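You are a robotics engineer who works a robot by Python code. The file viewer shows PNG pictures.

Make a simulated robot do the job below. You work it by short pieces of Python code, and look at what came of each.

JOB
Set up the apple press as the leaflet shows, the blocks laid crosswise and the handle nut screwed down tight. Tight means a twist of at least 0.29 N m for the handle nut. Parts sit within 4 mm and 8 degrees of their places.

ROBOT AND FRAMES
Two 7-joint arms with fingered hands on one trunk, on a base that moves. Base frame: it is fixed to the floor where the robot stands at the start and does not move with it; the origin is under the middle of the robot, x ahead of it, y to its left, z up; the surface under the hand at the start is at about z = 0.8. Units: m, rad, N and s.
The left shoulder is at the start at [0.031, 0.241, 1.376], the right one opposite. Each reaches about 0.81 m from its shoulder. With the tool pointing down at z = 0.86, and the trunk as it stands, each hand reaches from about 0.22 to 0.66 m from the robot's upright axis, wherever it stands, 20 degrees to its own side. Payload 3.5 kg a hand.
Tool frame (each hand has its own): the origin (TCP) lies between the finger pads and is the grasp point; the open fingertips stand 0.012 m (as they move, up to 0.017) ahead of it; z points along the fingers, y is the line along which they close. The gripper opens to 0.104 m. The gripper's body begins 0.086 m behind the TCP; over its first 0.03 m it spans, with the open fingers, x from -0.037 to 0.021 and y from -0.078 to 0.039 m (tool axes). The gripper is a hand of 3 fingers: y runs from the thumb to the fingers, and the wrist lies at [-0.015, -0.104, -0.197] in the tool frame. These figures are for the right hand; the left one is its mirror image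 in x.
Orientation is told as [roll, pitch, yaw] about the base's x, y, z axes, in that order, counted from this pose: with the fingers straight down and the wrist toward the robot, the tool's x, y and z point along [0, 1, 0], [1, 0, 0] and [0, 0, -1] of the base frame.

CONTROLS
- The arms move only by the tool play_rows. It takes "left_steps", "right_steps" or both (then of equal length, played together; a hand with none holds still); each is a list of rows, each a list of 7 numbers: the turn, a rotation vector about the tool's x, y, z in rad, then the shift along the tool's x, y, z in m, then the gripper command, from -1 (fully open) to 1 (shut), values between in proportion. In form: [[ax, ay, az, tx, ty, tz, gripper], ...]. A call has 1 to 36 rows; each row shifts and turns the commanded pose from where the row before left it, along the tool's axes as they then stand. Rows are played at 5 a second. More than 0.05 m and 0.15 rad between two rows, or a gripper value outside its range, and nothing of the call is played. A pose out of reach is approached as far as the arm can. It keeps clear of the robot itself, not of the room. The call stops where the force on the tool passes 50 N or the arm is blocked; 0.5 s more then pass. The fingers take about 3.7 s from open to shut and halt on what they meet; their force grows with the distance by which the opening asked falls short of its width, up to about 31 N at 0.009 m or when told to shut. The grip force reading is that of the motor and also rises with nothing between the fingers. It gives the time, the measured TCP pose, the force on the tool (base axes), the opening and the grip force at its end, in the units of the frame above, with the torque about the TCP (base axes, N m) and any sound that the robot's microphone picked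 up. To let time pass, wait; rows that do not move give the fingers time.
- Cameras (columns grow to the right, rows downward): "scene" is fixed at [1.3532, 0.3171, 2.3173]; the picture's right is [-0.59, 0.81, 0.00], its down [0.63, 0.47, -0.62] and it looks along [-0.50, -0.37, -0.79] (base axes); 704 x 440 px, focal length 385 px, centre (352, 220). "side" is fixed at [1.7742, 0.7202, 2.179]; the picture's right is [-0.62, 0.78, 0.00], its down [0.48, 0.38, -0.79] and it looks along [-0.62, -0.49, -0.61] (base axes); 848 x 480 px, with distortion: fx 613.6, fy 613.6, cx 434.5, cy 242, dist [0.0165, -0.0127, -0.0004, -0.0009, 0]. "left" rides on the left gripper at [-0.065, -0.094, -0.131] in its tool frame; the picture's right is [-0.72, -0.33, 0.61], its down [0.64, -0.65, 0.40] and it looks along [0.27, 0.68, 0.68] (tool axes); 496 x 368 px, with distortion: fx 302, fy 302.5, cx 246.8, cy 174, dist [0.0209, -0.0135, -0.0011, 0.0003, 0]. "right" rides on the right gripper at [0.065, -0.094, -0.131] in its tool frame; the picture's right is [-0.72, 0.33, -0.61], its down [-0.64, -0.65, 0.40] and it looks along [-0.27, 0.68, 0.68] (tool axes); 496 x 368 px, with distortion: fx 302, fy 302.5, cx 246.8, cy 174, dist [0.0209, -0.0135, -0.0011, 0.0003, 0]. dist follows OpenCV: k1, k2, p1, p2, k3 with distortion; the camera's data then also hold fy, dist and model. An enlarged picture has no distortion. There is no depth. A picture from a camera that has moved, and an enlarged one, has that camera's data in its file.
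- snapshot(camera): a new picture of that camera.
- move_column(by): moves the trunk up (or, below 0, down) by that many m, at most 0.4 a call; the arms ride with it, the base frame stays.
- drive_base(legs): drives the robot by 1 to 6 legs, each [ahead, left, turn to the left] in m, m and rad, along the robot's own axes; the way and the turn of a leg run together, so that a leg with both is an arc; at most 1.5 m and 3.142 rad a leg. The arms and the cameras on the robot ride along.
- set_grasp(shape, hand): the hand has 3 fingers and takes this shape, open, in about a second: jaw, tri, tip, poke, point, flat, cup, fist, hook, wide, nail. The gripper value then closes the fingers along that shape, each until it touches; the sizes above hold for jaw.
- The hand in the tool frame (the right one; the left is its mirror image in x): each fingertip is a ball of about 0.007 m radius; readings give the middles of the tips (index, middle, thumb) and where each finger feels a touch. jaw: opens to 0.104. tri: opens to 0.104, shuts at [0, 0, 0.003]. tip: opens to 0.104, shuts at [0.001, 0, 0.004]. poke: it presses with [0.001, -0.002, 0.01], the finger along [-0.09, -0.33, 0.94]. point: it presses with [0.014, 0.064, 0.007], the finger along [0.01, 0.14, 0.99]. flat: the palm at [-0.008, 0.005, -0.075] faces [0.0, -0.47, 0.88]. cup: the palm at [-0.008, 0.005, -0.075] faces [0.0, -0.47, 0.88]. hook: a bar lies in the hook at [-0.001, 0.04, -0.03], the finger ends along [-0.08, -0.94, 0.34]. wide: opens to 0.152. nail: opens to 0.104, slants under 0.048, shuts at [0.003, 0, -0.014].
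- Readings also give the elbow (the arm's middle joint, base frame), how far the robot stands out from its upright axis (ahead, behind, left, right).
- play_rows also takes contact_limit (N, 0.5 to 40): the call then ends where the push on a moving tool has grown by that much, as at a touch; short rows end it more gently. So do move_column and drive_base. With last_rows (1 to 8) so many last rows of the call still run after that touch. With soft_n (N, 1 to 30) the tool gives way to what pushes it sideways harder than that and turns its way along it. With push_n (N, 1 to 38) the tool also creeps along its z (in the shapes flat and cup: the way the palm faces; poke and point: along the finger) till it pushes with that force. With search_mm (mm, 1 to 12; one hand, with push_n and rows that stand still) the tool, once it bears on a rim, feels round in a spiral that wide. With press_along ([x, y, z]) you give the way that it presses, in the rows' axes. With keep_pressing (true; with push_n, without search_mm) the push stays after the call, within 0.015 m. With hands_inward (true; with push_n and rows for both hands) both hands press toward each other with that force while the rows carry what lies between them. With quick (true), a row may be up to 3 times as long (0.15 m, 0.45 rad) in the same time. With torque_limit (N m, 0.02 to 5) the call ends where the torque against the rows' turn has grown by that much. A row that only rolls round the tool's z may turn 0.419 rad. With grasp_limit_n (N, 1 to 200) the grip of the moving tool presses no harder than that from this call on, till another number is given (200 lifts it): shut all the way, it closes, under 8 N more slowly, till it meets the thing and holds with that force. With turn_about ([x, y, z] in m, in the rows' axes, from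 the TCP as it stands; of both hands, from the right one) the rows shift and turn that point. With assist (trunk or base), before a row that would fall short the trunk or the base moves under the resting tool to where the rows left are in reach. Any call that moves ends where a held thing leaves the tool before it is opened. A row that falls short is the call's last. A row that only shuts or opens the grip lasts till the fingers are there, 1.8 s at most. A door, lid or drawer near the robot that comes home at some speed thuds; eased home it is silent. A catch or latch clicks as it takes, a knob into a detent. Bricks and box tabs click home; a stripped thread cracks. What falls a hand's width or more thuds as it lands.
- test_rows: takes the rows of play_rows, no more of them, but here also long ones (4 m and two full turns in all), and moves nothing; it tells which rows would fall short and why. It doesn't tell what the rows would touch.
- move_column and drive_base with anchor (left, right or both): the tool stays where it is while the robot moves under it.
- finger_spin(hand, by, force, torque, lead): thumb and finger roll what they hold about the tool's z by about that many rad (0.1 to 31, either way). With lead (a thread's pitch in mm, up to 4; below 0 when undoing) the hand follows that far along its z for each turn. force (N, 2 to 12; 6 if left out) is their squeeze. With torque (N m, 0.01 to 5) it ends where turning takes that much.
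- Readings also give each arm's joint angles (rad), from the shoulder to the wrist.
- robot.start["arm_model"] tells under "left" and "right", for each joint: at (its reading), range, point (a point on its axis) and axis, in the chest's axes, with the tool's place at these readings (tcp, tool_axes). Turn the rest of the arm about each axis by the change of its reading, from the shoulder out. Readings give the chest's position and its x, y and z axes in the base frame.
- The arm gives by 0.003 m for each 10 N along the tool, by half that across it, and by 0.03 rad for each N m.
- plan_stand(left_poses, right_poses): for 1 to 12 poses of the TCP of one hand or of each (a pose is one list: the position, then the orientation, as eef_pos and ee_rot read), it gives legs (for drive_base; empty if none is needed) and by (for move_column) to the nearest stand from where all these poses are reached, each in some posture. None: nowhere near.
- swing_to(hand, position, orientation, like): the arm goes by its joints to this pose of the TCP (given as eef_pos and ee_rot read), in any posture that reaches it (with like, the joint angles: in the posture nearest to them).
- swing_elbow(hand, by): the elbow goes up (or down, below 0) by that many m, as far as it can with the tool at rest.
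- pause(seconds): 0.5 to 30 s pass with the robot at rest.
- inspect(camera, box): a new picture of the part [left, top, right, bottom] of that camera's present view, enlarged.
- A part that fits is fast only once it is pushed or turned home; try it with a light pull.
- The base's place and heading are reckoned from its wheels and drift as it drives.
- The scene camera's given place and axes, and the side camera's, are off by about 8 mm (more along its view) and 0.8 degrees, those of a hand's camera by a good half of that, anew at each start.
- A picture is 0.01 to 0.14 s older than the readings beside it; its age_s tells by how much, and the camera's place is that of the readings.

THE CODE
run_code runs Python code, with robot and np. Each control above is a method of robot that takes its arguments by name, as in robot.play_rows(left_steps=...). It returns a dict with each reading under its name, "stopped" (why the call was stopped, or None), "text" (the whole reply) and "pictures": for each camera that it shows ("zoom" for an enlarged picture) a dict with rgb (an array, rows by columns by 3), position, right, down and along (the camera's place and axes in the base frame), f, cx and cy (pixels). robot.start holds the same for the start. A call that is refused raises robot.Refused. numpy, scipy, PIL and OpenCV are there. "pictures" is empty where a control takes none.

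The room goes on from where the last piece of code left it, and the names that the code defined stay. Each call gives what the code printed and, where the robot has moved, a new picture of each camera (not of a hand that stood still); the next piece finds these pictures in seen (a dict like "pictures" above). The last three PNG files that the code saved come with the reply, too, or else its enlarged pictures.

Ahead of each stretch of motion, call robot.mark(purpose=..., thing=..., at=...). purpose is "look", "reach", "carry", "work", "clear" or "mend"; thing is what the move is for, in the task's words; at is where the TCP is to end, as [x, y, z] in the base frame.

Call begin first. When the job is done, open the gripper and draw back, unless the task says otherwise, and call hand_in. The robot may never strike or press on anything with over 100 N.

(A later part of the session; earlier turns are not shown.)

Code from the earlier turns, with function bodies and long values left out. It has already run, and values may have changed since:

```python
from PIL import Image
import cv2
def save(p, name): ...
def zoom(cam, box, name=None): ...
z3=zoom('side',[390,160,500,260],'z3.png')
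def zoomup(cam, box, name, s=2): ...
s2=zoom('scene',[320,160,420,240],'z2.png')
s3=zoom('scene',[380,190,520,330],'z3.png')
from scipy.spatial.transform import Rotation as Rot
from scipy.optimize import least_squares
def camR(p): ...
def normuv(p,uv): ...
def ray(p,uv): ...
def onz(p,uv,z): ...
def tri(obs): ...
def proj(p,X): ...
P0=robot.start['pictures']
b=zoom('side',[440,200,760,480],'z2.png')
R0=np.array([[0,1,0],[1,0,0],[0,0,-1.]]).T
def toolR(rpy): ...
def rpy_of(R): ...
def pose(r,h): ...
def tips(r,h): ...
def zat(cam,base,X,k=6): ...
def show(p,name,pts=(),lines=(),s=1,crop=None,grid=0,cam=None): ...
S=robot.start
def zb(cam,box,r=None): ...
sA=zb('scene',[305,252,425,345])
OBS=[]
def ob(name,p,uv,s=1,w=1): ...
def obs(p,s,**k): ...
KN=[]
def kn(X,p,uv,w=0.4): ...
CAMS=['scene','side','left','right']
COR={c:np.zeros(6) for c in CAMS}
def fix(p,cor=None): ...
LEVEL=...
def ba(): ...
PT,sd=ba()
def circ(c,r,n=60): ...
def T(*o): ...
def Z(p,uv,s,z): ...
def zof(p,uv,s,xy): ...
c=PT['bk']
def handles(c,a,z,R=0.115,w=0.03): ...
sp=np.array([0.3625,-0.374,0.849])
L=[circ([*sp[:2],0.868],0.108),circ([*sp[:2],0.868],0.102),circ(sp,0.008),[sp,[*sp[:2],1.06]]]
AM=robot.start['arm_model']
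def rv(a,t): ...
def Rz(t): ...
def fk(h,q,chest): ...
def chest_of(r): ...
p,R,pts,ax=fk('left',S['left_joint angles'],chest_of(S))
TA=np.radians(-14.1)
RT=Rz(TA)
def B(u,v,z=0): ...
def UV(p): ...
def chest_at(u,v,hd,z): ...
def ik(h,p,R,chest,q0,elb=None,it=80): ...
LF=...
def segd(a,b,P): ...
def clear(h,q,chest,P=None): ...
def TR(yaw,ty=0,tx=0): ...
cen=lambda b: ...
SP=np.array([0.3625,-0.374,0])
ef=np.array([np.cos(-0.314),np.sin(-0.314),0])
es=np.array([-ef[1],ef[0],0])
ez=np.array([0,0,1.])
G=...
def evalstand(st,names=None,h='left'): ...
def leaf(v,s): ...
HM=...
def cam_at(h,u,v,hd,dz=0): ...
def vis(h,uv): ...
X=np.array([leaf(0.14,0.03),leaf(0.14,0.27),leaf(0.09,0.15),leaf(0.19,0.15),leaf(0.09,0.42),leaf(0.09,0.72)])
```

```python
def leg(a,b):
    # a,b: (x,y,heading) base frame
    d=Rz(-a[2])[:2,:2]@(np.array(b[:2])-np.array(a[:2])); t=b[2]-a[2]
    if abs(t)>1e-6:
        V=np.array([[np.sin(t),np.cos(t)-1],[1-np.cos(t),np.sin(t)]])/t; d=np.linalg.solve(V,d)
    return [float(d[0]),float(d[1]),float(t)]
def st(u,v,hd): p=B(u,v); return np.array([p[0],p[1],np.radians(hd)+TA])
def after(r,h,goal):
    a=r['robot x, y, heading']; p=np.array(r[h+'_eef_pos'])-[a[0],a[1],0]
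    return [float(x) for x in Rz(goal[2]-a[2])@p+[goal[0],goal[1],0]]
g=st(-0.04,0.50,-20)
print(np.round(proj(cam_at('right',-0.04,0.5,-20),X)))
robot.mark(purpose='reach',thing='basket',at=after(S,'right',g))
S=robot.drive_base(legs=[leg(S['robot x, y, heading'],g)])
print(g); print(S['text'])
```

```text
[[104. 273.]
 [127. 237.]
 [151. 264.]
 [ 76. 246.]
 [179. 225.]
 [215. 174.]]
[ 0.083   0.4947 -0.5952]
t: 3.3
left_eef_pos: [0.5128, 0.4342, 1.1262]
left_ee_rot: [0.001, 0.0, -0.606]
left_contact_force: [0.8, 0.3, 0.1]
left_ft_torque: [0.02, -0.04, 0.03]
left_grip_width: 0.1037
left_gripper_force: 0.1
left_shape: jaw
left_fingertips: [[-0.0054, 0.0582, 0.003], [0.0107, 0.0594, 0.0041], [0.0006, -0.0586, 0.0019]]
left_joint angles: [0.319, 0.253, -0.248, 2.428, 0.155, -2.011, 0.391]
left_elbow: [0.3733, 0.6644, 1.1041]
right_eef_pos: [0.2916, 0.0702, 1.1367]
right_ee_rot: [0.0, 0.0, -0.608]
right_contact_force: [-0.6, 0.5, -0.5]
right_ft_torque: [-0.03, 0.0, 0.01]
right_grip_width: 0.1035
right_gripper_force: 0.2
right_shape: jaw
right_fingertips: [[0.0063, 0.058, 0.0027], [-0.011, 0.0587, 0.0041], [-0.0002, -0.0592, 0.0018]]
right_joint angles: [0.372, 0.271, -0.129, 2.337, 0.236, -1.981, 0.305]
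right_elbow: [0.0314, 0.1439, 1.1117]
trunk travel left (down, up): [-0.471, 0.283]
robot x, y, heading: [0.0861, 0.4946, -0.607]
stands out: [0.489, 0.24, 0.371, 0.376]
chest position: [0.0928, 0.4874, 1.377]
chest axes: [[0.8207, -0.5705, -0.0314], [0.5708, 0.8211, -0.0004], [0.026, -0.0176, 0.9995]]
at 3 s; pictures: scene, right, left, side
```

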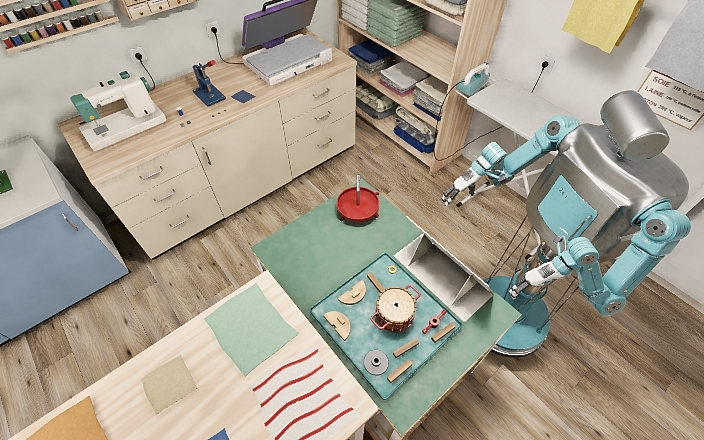

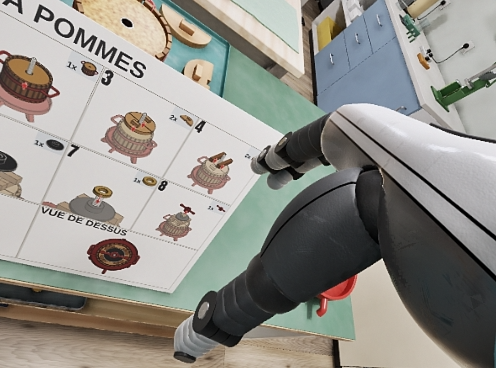

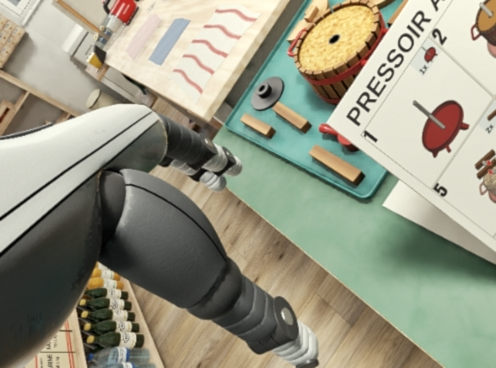

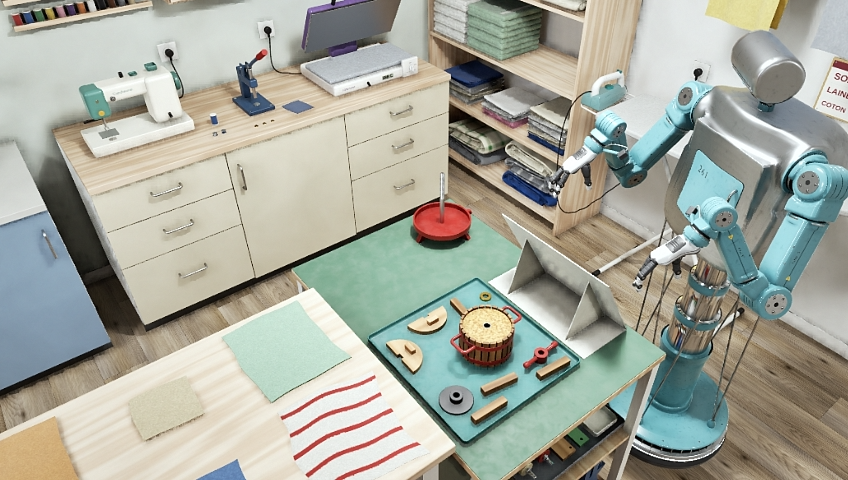

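```python
pR=dict(seen['right']);pR['cam']='right'; pL=dict(seen['left']);pL['cam']='left'
LZ={}
LZ['top']=zb('right',[75,225,155,285]); LZ['4']=zb('right',[172,143,252,203]); LZ['3']=zb('right',[92,106,172,166]);LZ['8']=zb('right',[140,190,230,255]);LZ['all']=zb('right',[0,30,300,300]); LZ['2']=zb('right',[0,50,90,125]); LZ['7']=zb('right',[50,170,140,235])
def rect(p,name,v0,v1,s0,s1,ppm=8000):
    q=fix(p); Ls=np.hypot(0.144,0.264)
    W=int((v0-v1)*ppm);H=int((s1-s0)*Ls*ppm)
    src=proj(q,np.array([leaf(v0,s1),leaf(v1,s1),leaf(v1,s0),leaf(v0,s0)])).astype(np.float32)-0.5
    M=cv2.getPerspectiveTransform(src,np.float32([[0,0],[W,0],[W,H],[0,H]]))
    im=cv2.warpPerspective(p['rgb'],M,(W,H),flags=cv2.INTER_CUBIC); Image.fromarray(im).save(name); return im
rect(LZ['all'],'z1.png',0.33,0.02,-0.03,1.03,3000)
top=rect(LZ['top'],'z2.png',0.20,0.08,-0.02,0.32,9000)
show(LZ['4'],'z3.png',s=2)
lC=zb('left',[230,60,390,200]); S1=S
```

```text
at 3 s; pictures: z1.png, z2.png, z3.png
```

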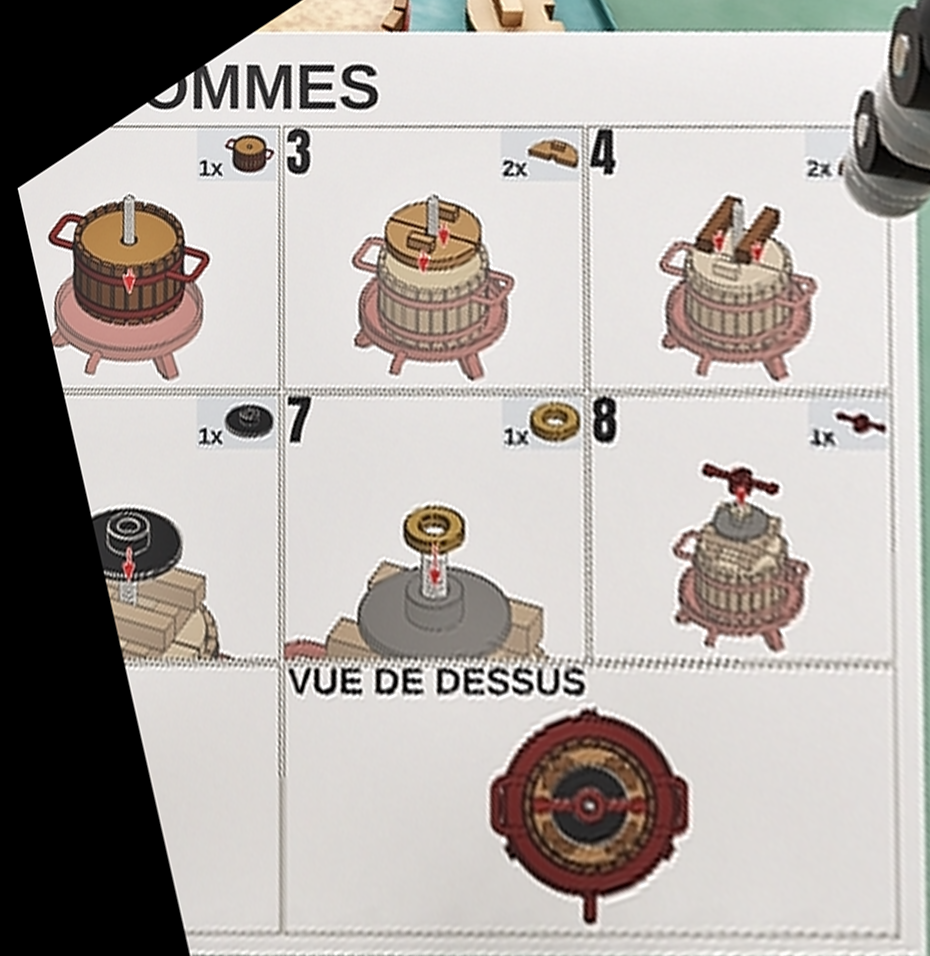

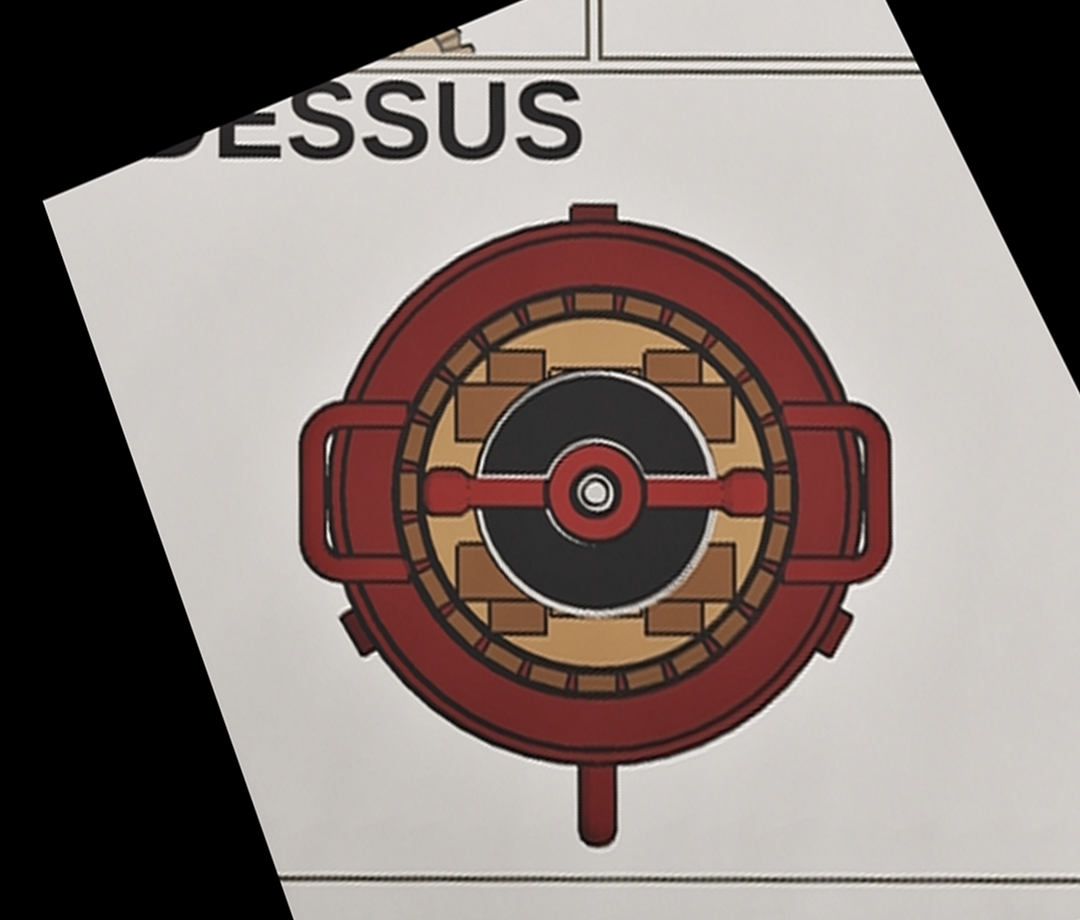

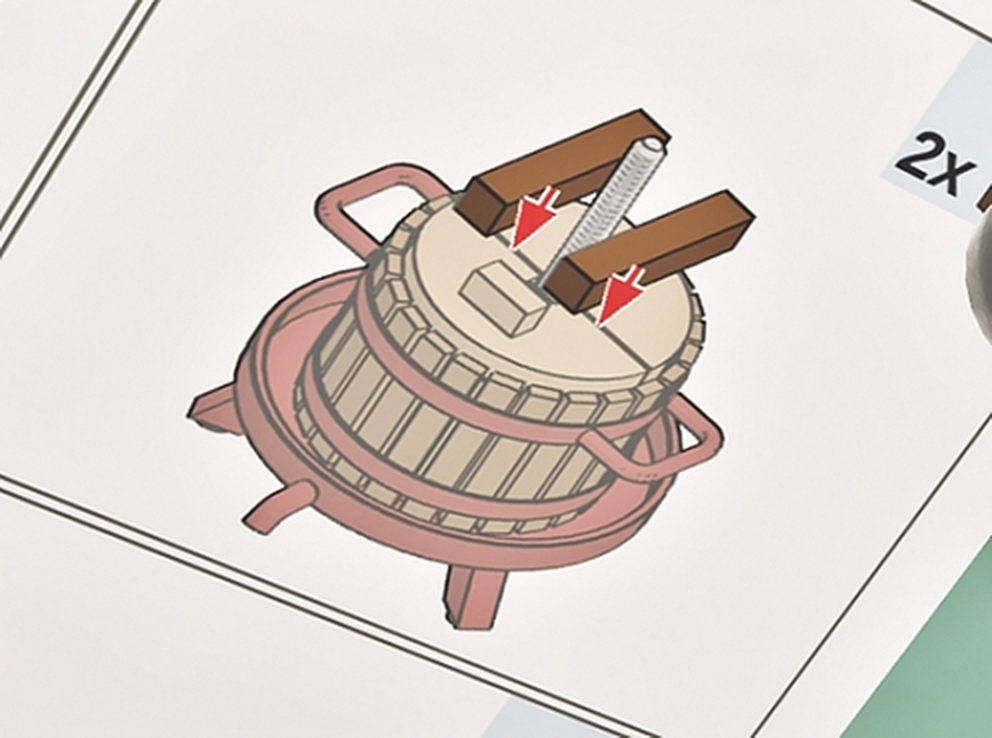

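```python
show(lC,'z1.png',pts=list(PT.values()),s=2,cam=fix(lC))
p=zb('side',[590,220,800,480]); show(p,'z2.png',lines=[circ([0.0861,0.4946,0.25],0.24),circ([0.0861,0.4946,0.8],0.19)],cam=fix(p),s=1.5,crop=(200,0,650,480))
sP=zb('scene',[300,165,417,238]); dP=zb('side',[372,170,513,250]); show(sP,'z3.png',s=3,crop=(200,40,500,380))
```

```text
at 3 s; pictures: z1.png, z2.png, z3.png
```

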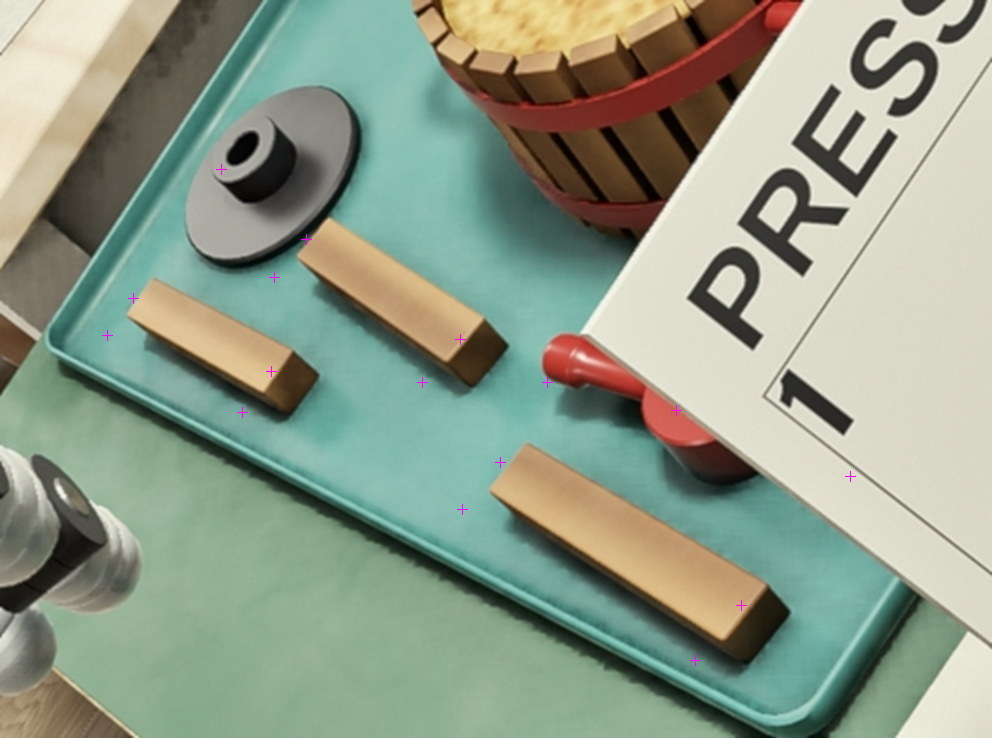

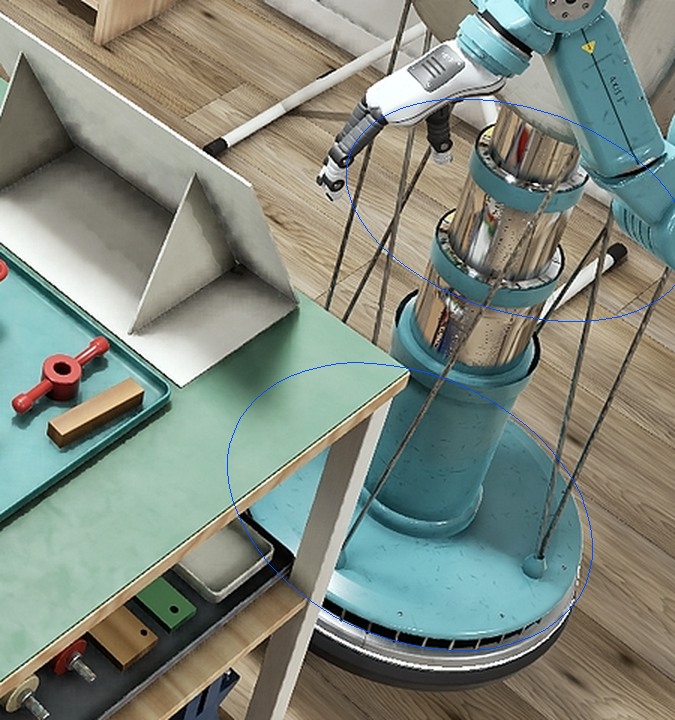

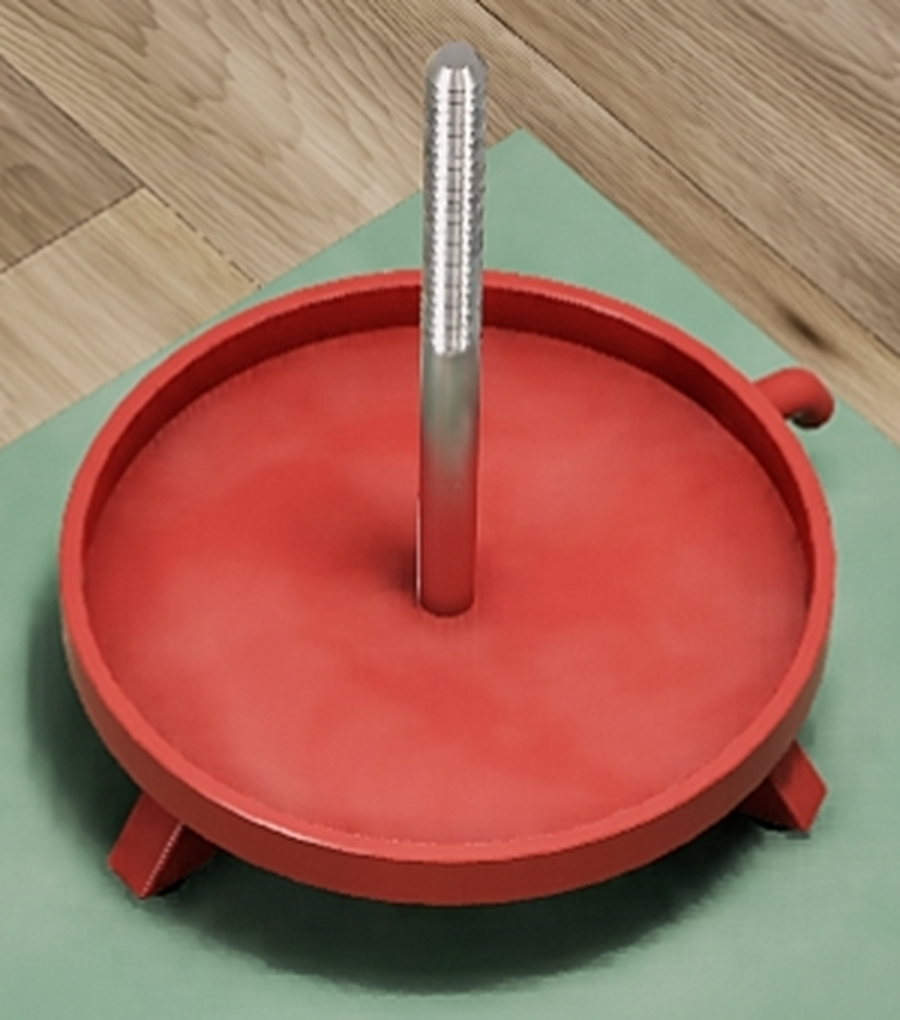

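```python
ODO={0:np.zeros(3),1:np.zeros(3)}; EP=1
lC['ep']=1
def o2w(p,ep=None,odo=None):
    o=(odo or ODO)[EP if ep is None else ep]; return np.array(p)@Rz(o[2]).T+[o[0],o[1],0]
def w2o(p):
    o=ODO[EP]; return (np.array(p)-[o[0],o[1],0])@Rz(o[2])
def wpose(h,r=None):
    p,R=pose(r or S,h); return o2w(p),Rz(ODO[EP][2])@R
def wbase(r=None):
    a=(r or S)['robot x, y, heading']; p=o2w([a[0],a[1],0]); return np.array([p[0],p[1],a[2]+ODO[EP][2]])
def zb(cam,box):
    p=zoom(cam,[int(x) for x in box]); p['cam']=cam
    if cam in('left','right'): p['tool']=pose(S,cam); p['ep']=EP
    return p
def cur(cam):
    p=dict(seen[cam]);p['cam']=cam
    if cam in('left','right'): p['tool']=pose(S,cam); p['ep']=EP
    return p
def fix(p,cor=None,odo=None):
    c=(cor or COR)[p['cam']]; R=camR(p); U,_,Vt=np.linalg.svd(R); R=U@Vt
    q=dict(p); ep=p.get('ep',0); o=(odo or ODO)[ep]
    q['position']=o2w(np.array(p['position'])+R@c[3:],ep,odo); R2=Rz(o[2])@R@Rot.from_rotvec(c[:3]).as_matrix()
    q['right'],q['down'],q['along']=R2.T; return q
KN=[k+(0,) for k in KN]
ZPRIOR={}; VERT=[]
def ba(verbose=True):
    global PT,SD
    names=sorted({o[0] for o in OBS}); ix={n:i for i,n in enumerate(names)}; eps=[e for e in ODO if e>0]; n0=24+3*len(eps)
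    X0=np.array([PT[n] if n in PT else tri([(fix(o[1]),o[2]) for o in OBS if o[0]==n])[0] for n in names])
    def un(x):
        odo={e:x[24+3*i:27+3*i] for i,e in enumerate(eps)}; odo[0]=np.zeros(3)
        return {c:x[6*i:6*i+6] for i,c in enumerate(CAMS)},odo,x[n0:].reshape(-1,3)
    def res(x):
        cor,odo,X=un(x); r=[]; F={}
        def fx(p):
            if id(p) not in F: F[id(p)]=fix(p,cor,odo)
            return F[id(p)]
        for n,p,uv,w in OBS: r+=list((proj(fx(p),X[ix[n]])[0]-uv)*w/0.6)
        for Y,p,uv,w,e in KN: r+=list((proj(fx(p),o2w(Y,e,odo))[0]-uv)*w/0.6)
        for c in CAMS:
            k=1 if c in('scene','side') else 0.55
            r+=list(cor[c][:3]/(0.012*k))+list(cor[c][3:]/(0.008*k))
        for e in eps: r+=list(odo[e]/0.3)
        for L in LEVEL:
            z=np.array([X[ix[n],2] for n in L]); r+=list((z-z.mean())/0.0003)
        for a,b in VERT: r+=list((X[ix[a],:2]-X[ix[b],:2])/0.0002)
        for n,(z,s_) in ZPRIOR.items(): r.append((X[ix[n],2]-z)/s_)
        return np.array(r)
    s=least_squares(res,np.r_[np.concatenate([COR[c] for c in CAMS]),np.concatenate([ODO[e] for e in eps]),X0.ravel()],loss='soft_l1',f_scale=2)
    cor,odo,X=un(s.x); COR.update(cor); ODO.update(odo)
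    sd=np.sqrt(np.diag(np.linalg.inv(s.jac.T@s.jac)))
    print('rms',np.sqrt(np.mean(s.fun**2)).round(2),'bad',[(OBS[i//2][0],OBS[i//2][1]['cam'],s.fun[i].round(1)) for i in range(2*len(OBS)) if abs(s.fun[i])>3.5])
    if verbose:
        for i,c in enumerate(CAMS): print(c,COR[c],sd[6*i:6*i+6])
    for i,e in enumerate(eps): print('odo',e,ODO[e],sd[24+3*i:27+3*i])
    PT={n:X[i] for i,n in enumerate(names)}; SD={n:sd[n0+3*i:n0+3*i+3] for i,n in enumerate(names)}
obs(lC,2,pl=(242,148),b3fr=(153,278),b3fl=(127,314),b3nr=(293,350),b3nl=(264,394),b2fr=(330,218),b2fl=(298,257),b2nr=(484,316),b2nl=(446,363),b4fr=(528,442),b4fl=(490,489),b4nr=(766,584),b4nl=(722,641))
ba(); w=wbase(); print(UV([*w[:2],0]),np.degrees(w[2]-TA),PT['bk'],PT['b2fl'])
```

```text
rms 0.67 bad []
scene [-0.0114 -0.001   0.0042  0.0013  0.0095 -0.0031] [0.003  0.0025 0.0017 0.0041 0.0049 0.0022]
side [-0.0111 -0.0031  0.0018 -0.0011  0.0058 -0.0084] [0.0018 0.0022 0.0015 0.0042 0.0035 0.0027]
left [ 0.0048 -0.0064  0.0033  0.001  -0.0013 -0.0042] [0.0022 0.0019 0.002  0.002  0.0017 0.0011]
right [-0.0005 -0.0077 -0.0039  0.0024 -0.0018 -0.0043] [0.0026 0.003  0.0025 0.0019 0.0025 0.0011]
odo 1 [0.0089 0.0018 0.0101] [0.0007 0.0019 0.002 ]
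[-0.0339  0.5042  0.    ] -20.099240230556653 [0.7249 0.0723 0.8956] [0.8758 0.1732 0.8246]
at 3 s; pictures: none, as the robot has not moved
```

```python
BK=PT['bk'].copy(); HA=np.radians(-12); eh=np.array([np.cos(HA),np.sin(HA),0])
ch=chest_at(0.74,0.84,-90,1.276)
for h,sg in(('left',1),('right',-1)):
    for z in(0.878,1.185):
        p=np.array([*BK[:2],z])+sg*0.094*eh
        q,e,pts=ik(h,p,TR(-102),ch,AM[h]['at']); print(h,z,np.round(q,2),round(e,4),UV(pts[3]),clear(h,q,ch))
g2=st(0.19,0.89,-65); g3=st(0.74,0.84,-90)
robot.mark(purpose='reach',thing='basket',at=after(S,'right',g3))
S=robot.drive_base(legs=[leg(wbase(),g2),leg(g2,g3)])
ODO[2]=ODO[1].copy(); EP=2
print(S['stopped'],g3,wbase())
```

```text
left 0.878 [ 0.73 -0.14 -0.52  1.04 -0.13 -1.17  0.61] 0.0 [0.9242 0.6008 1.064 ] [0.4442 0.2939 0.2981 0.2347 0.2918]
left 1.185 [ 1.24 -0.19 -0.41  1.25  0.05 -1.85  0.49] 0.0 [0.9123 0.5259 1.1968] [0.4342 0.4119 0.3526 0.33   0.3138]
right 0.878 [ 0.65  0.05 -0.35  1.21  0.06 -1.16  0.29] 0.0 [0.4939 0.614  1.0448] [0.1128 0.0403 0.0811 0.1783 0.1283]
right 1.185 [ 1.19  0.04 -0.3   1.4   0.21 -1.87  0.28] 0.0 [0.496  0.5233 1.1788] [0.0878 0.0928 0.2019 0.2905 0.1485]
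None [ 0.9223  0.6344 -1.8169] [ 0.925   0.6289 -1.8269]
at 9 s; pictures: scene, right, left, side
```

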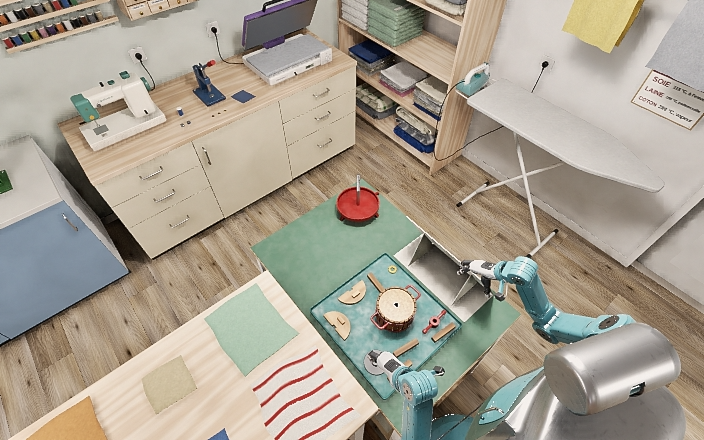

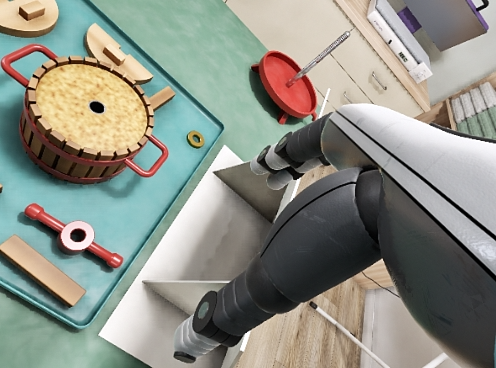

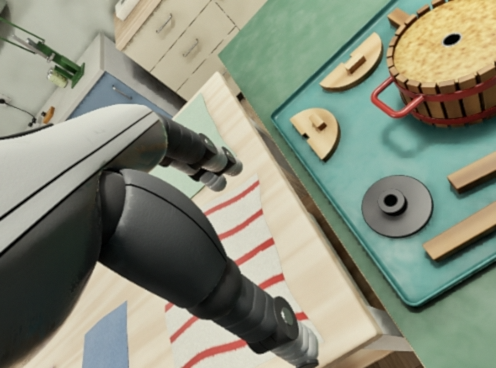

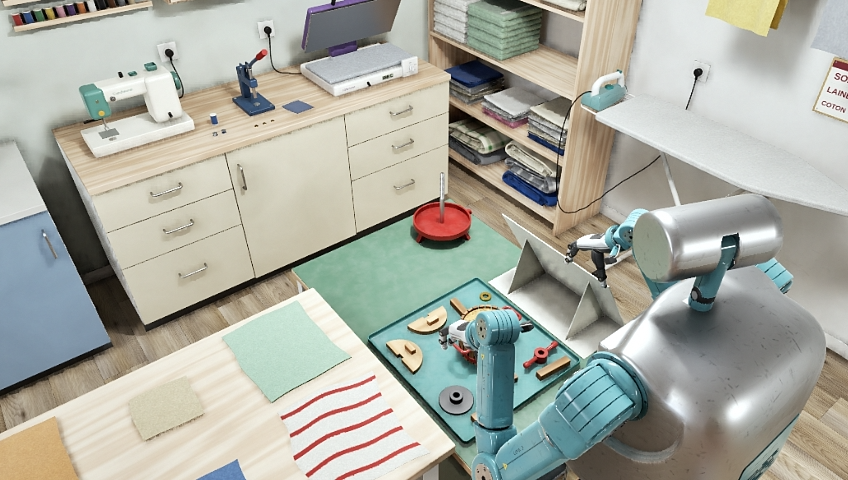

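```python
rD=zb('right',[0,195,145,315]); rE=zb('right',[60,10,230,180]); rF=zb('right',[240,25,375,128])
lD=zb('left',[280,20,470,165]); lE=zb('left',[350,160,496,270])
def sheet(ps,name,s=2,cols=2,**k):
    ims=[show(p,name,s=s,cam=fix(p),**k) for p in ps]; w=max(i.width for i in ims);h=max(i.height for i in ims)
    W=Image.new('RGB',(w*min(cols,len(ps)),h*((len(ps)+cols-1)//cols)))
    for i,im in enumerate(ims): W.paste(im,((i%cols)*w,(i//cols)*h))
    W.save(name)
show(rD,'z1.png',s=2);show(rE,'z2.png',s=2);show(rF,'z3.png',s=2)
```

```text
at 9 s; pictures: z1.png, z2.png, z3.png
```

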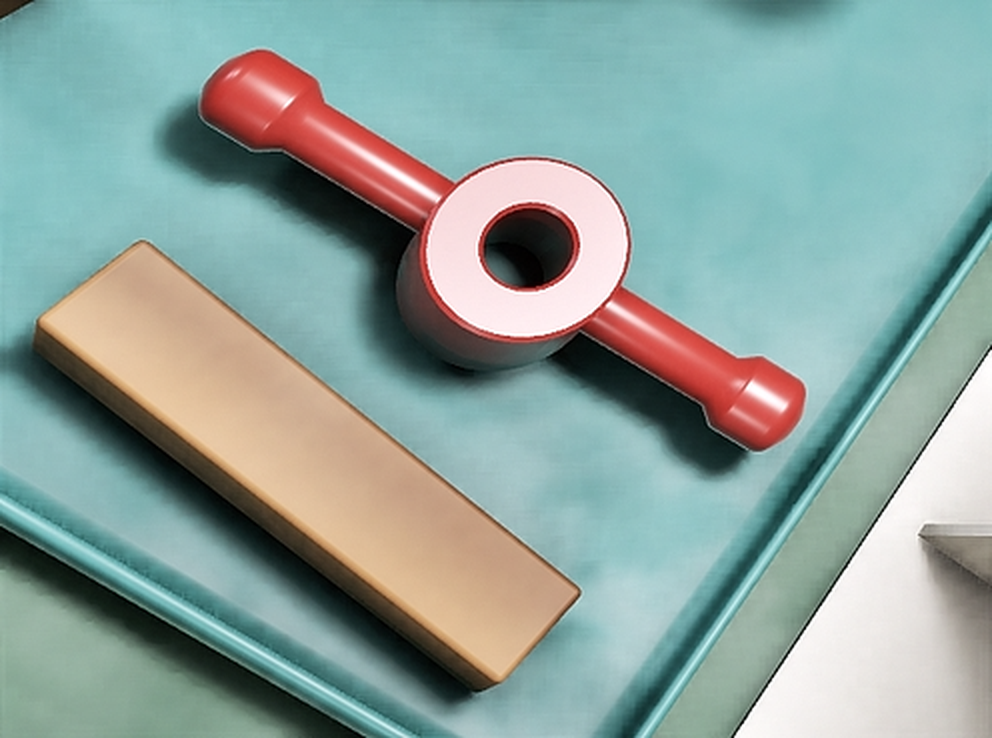

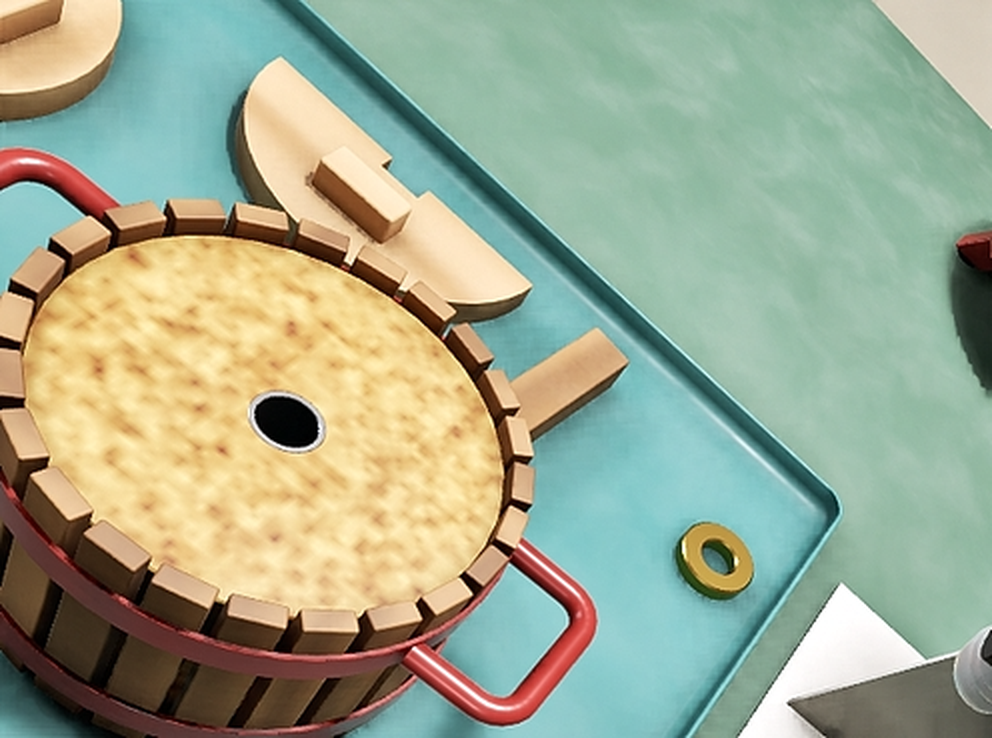

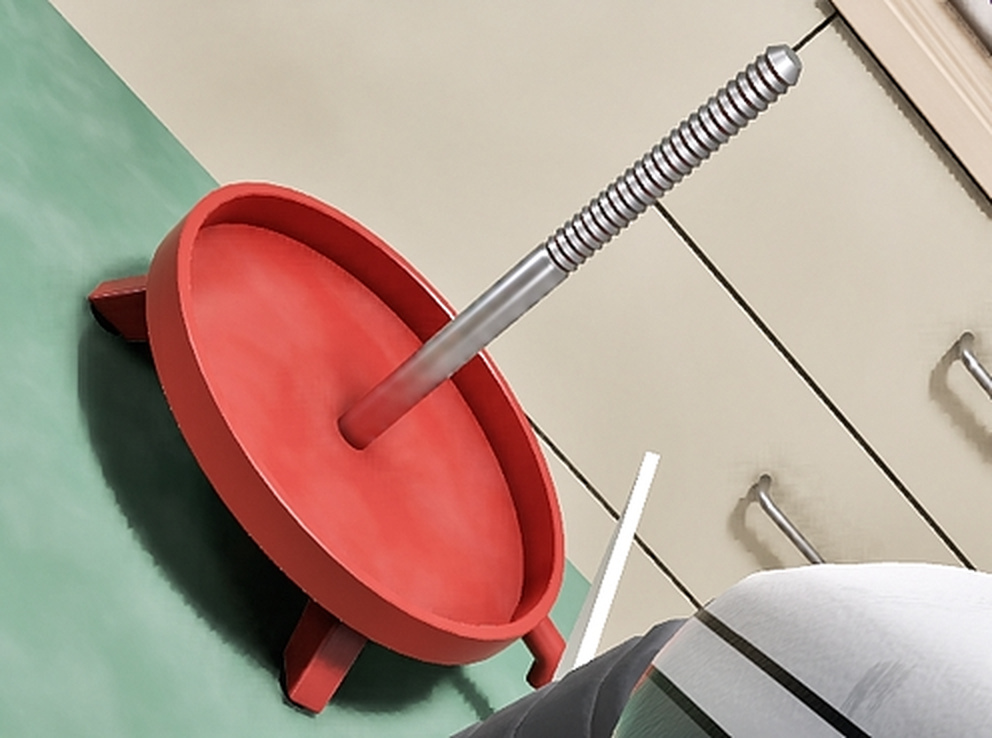

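```python
show(lD,'z1.png',s=2);show(lE,'z2.png',s=2)
```

```text
at 9 s; pictures: z1.png, z2.png
```

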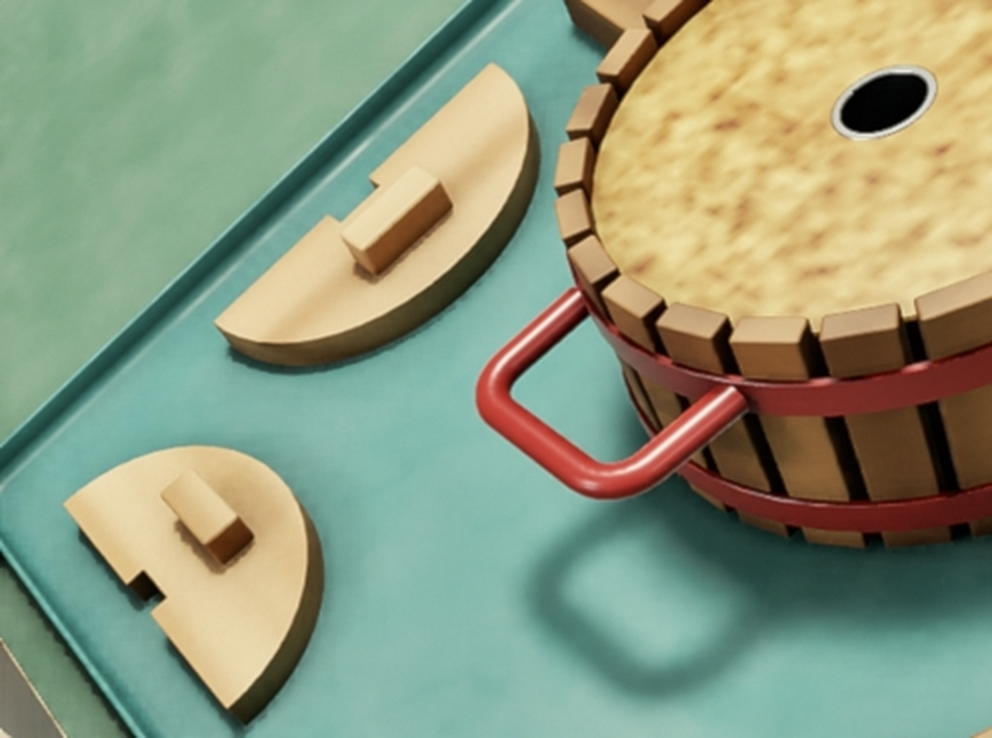

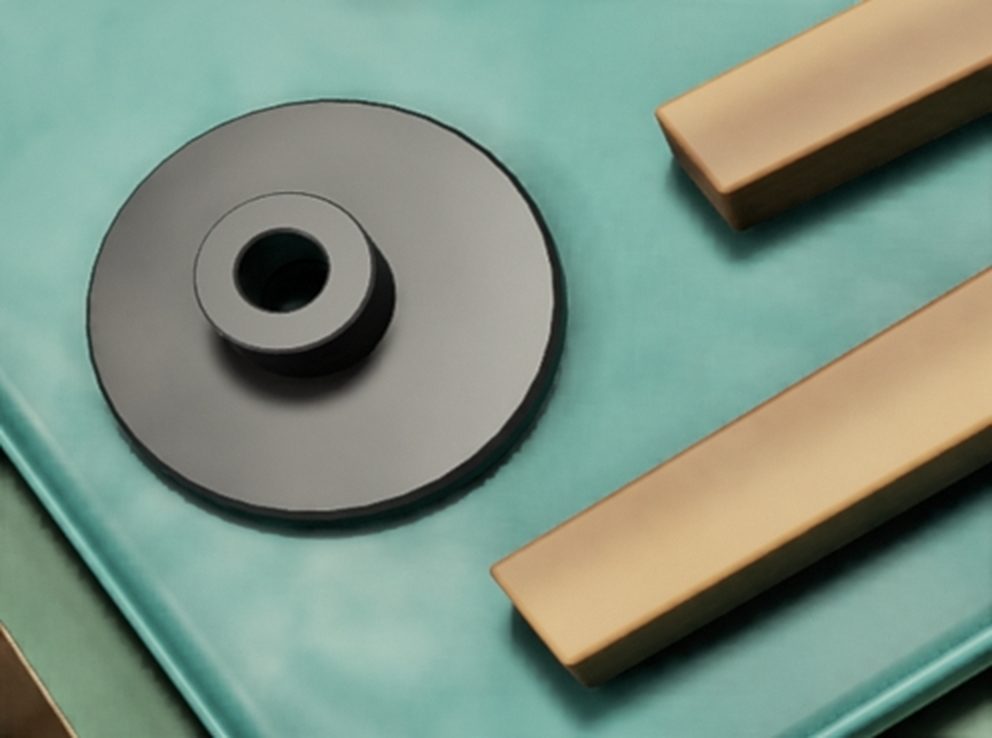

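```python
obs(rD,2,nut=(528,246),b4fr=(142,241),b4fl=(38,322),b4nr=(580,593),b4nl=(499,682))
obs(rE,2,bk=(287,422),wa=(716,557),lf=(841,583),b1a=(628,361),b1b=(596,328),h1a=(532,285),h1b=(280,56),h1n=(428,191),h1m=(392,158))
obs(lD,2,bk=(884,102),h1a=(493,62),h1b=(215,322),h1n=(368,178),h1m=(328,215),h2a=(65,504),h2b=(228,710))
obs(lE,2,pl=(282,269),b2fr=(657,112),b2fl=(724,193),b3fr=(492,571),b3fl=(570,665))
obs(rF,2,st=(795,58),sb=(354,432)); obs(z3,1,st=(410.5,62.5),sb=(409,300)); obs(s2,1,st=(288.6,80.8),sb=(286,245))
VERT.append(('st','sb'))
ba()
for n in('bk','st','sb','pl','nut','wa','h1a','b2fl','lf'): print(n,PT[n],SD[n])
w=wbase(); print(UV([*w[:2],0]),np.degrees(w[2]-TA))
BK=PT['bk'].copy()
sheet([rE,lD],'z1.png',s=1.6,lines=handles(BK,HA,0.882,R=0.114))
```

```text
rms 1.03 bad [('h1n', 'left', np.float64(3.6)), ('bk', 'right', np.float64(4.0)), ('h1a', 'left', np.float64(-4.2))]
scene [-0.0025 -0.0022  0.0021  0.0033  0.0235 -0.0037] [0.0021 0.002  0.0016 0.0033 0.0035 0.0021]
side [-0.0059 -0.0037 -0.0003  0.0005  0.0157 -0.0057] [0.0014 0.0018 0.0013 0.0035 0.0026 0.0026]
left [ 0.0015 -0.0064  0.0026  0.0026 -0.002  -0.0041] [0.0016 0.0014 0.0018 0.0018 0.0015 0.0009]
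right [-0.0019 -0.0128 -0.0083  0.0054 -0.0001 -0.0062] [0.0021 0.0017 0.0019 0.0013 0.0022 0.0008]
odo 1 [ 0.0084 -0.0002  0.0117] [0.0006 0.0016 0.0017]
odo 2 [ 0.0229 -0.0058  0.0168] [0.0012 0.0022 0.001 ]
bk [0.723  0.0722 0.8943] [0.0012 0.0008 0.0016]
st [ 0.3563 -0.3788  1.0554] [0.0018 0.0014 0.0016]
sb [ 0.3564 -0.3788  0.8452] [0.0018 0.0015 0.0019]
pl [0.9321 0.1208 0.8285] [0.0012 0.001  0.0017]
nut [0.6631 0.2223 0.8326] [0.0013 0.0007 0.0018]
wa [ 0.5487 -0.0498  0.8107] [0.0013 0.0009 0.0017]
h1a [ 0.677  -0.1262  0.818 ] [0.0012 0.001  0.0017]
b2fl [0.8739 0.1734 0.8232] [0.0012 0.0009 0.0017]
lf [ 0.4796 -0.0877  0.8006] [0.0014 0.0009 0.0018]
[0.7538 0.8362 0.    ] -90.18977960944511
at 9 s; pictures: z1.png
```

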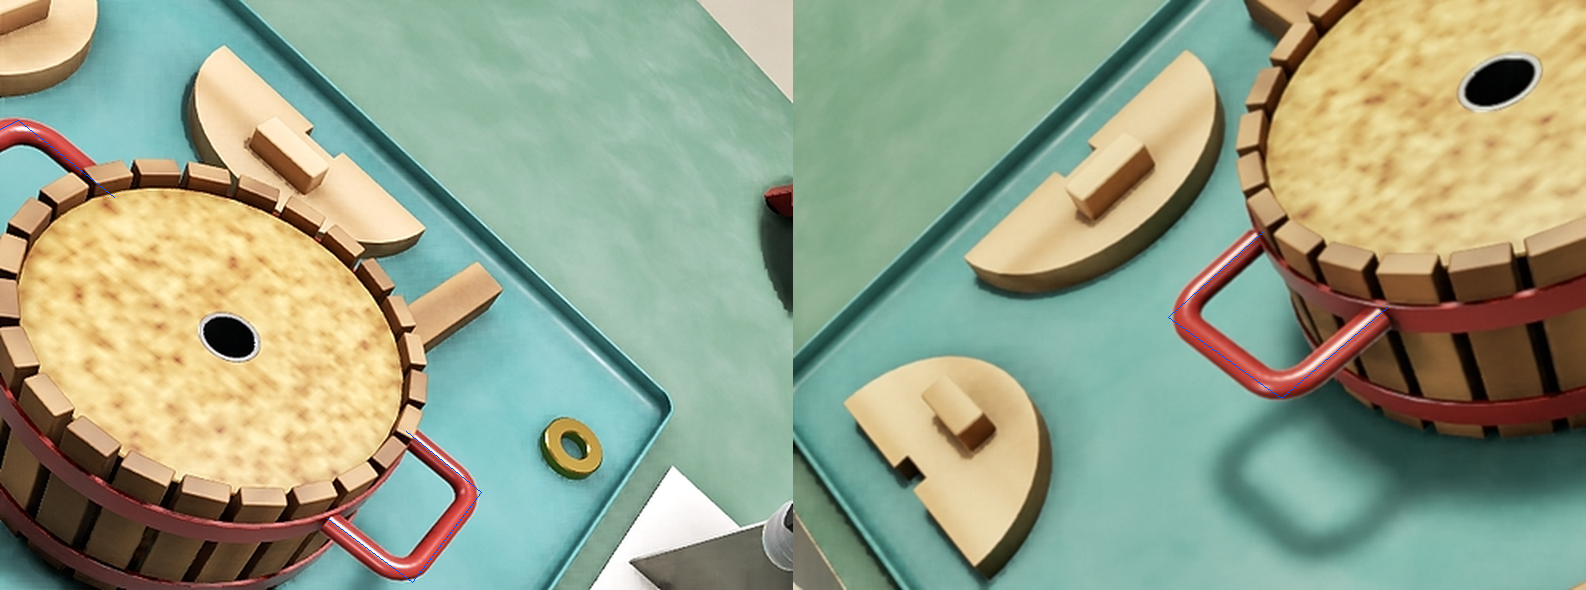

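```python
NUI={}
def key(p): return (p['cam'],p.get('ep',0))+tuple(np.round(p['position'],4)) if p['cam'] in('left','right') else None
def fix(p,cor=None,odo=None,nui=None):
    c=(cor or COR)[p['cam']]+(NUI if nui is None else nui).get(key(p),0)
    if '_R' not in p: U,_,Vt=np.linalg.svd(camR(p)); p['_R']=U@Vt
    R=p['_R']; q=dict(p); ep=p.get('ep',0); o=(odo or ODO)[ep]
    q['position']=o2w(np.array(p['position'])+R@c[3:],ep,odo); R2=Rz(o[2])@R@Rot.from_rotvec(c[:3]).as_matrix()
    q['right'],q['down'],q['along']=R2.T; q.pop('_R'); return q
def ba(verbose=True):
    global PT,SD
    names=sorted({o[0] for o in OBS}); ix={n:i for i,n in enumerate(names)}; eps=[e for e in ODO if e>0]
    keys=sorted({key(o[1]) for o in OBS if key(o[1])}); n1=24+3*len(eps); n0=n1+6*len(keys)
    X0=np.array([PT[n] if n in PT else tri([(fix(o[1]),o[2]) for o in OBS if o[0]==n])[0] for n in names])
    grp={}
    for i,o in enumerate(OBS): grp.setdefault(id(o[1]),[]).append(i)
    grp=[(OBS[I[0]][1],I,[ix[OBS[i][0]] for i in I],np.array([OBS[i][2] for i in I]),np.array([OBS[i][3] for i in I])[:,None]) for I in grp.values()]
    def un(x):
        odo={e:x[24+3*i:27+3*i] for i,e in enumerate(eps)}; odo[0]=np.zeros(3)
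        return {c:x[6*i:6*i+6] for i,c in enumerate(CAMS)},odo,{k:x[n1+6*i:n1+6*i+6] for i,k in enumerate(keys)},x[n0:].reshape(-1,3)
    def res(x):
        cor,odo,nui,X=un(x); r0=np.zeros((len(OBS),2)); r=[]
        for p,I,J,uv,w in grp: r0[I]=(proj(fix(p,cor,odo,nui),X[J])-uv)*w/0.6
        for Y,p,uv,w,e in KN: r+=list((proj(fix(p,cor,odo,nui),o2w(Y,e,odo))[0]-uv)*w/0.6)
        for c in CAMS:
            k=1 if c in('scene','side') else 0.55
            r+=list(cor[c][:3]/(0.010*k))+list(cor[c][3:]/(np.array([0.006,0.006,0.01])*k))
        for e in eps: r+=list(odo[e]/0.3)
        for k in keys: r+=list(nui[k][:3]/0.0012)+list(nui[k][3:]/0.0007)
        for L in LEVEL:
            z=np.array([X[ix[n],2] for n in L]); r+=list((z-z.mean())/0.0003)
        for a,b in VERT: r+=list((X[ix[a],:2]-X[ix[b],:2])/0.0002)
        for n,(z,s_) in ZPRIOR.items(): r.append((X[ix[n],2]-z)/s_)
        return np.r_[r0.ravel(),r]
    s=least_squares(res,np.r_[np.concatenate([COR[c] for c in CAMS]),np.concatenate([ODO[e] for e in eps]),np.concatenate([NUI.get(k,np.zeros(6)) for k in keys]),X0.ravel()],loss='soft_l1',f_scale=2,max_nfev=15)
    cor,odo,nui,X=un(s.x); COR.update(cor); ODO.update(odo); NUI.update(nui)
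    sd=np.sqrt(np.diag(np.linalg.inv(s.jac.T@s.jac)))
    print('rms',np.sqrt(np.mean(s.fun**2)).round(2),'bad',[(OBS[i//2][0],OBS[i//2][1]['cam'],s.fun[i].round(1)) for i in range(2*len(OBS)) if abs(s.fun[i])>3.5])
    if verbose:
        for i,c in enumerate(CAMS): print(c,COR[c],sd[6*i:6*i+6])
    print('odo',eps[-1],ODO[eps[-1]],sd[n1-3:n1])
    PT={n:X[i] for i,n in enumerate(names)}; SD={n:sd[n0+3*i:n0+3*i+3] for i,n in enumerate(names)}
import time; t=time.time(); ba(); print(time.time()-t)
for k,v in NUI.items(): print(k[:2],v)
for n in('bk','st','sb','pl','nut','wa','h1a','b2fl','lf'): print(n,PT[n],SD[n])
BK=PT['bk'].copy()
sheet([rE,lD],'z1.png',s=1.6,lines=handles(BK,HA,BK[2]-0.0135,R=0.113))
```

```text
rms 0.69 bad []
scene [-0.0092 -0.0008  0.0038  0.0008  0.0128 -0.0037] [0.0021 0.0018 0.0015 0.003  0.0035 0.0022]
side [-0.011  -0.0025  0.0014 -0.0021  0.006  -0.0084] [0.0014 0.0017 0.0013 0.0032 0.0026 0.0026]
left [ 0.0036 -0.0065  0.0033  0.0012 -0.0015 -0.0038] [0.0018 0.0016 0.0018 0.0017 0.0014 0.001 ]
right [-0.0039 -0.0109 -0.0048  0.004  -0.0014 -0.0058] [0.002  0.0018 0.0018 0.0013 0.0019 0.0009]
odo 2 [ 0.0238 -0.0078  0.0204] [0.0014 0.0023 0.0015]
1.6208395957946777
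('left', 0) [ 0.0003  0.0006  0.0005  0.0002  0.0002 -0.0006]
('left', 1) [ 0.0001 -0.0003  0.0001 -0.     -0.     -0.    ]
('left', 2) [-0.0003 -0.0006 -0.0004 -0.0001 -0.0003  0.0006]
('right', 0) [ 0.0011  0.0004  0.0002  0.0002 -0.0005  0.0004]
('right', 2) [-0.0013 -0.0008 -0.0004 -0.0001  0.0004 -0.0005]
bk [0.7245 0.0722 0.895 ] [0.0011 0.0008 0.0015]
st [ 0.357  -0.3779  1.0545] [0.0017 0.0014 0.0015]
sb [ 0.3571 -0.3779  0.8438] [0.0017 0.0014 0.0018]
pl [0.9334 0.1203 0.8291] [0.0011 0.001  0.0016]
nut [0.6644 0.2229 0.8329] [0.0012 0.0007 0.0017]
wa [ 0.5507 -0.0487  0.8112] [0.0012 0.0008 0.0016]
h1a [ 0.6787 -0.1256  0.8187] [0.0011 0.0009 0.0016]
b2fl [0.8752 0.173  0.8237] [0.0011 0.0009 0.0016]
lf [ 0.4817 -0.0863  0.801 ] [0.0013 0.0008 0.0016]
at 9 s; pictures: z1.png
```

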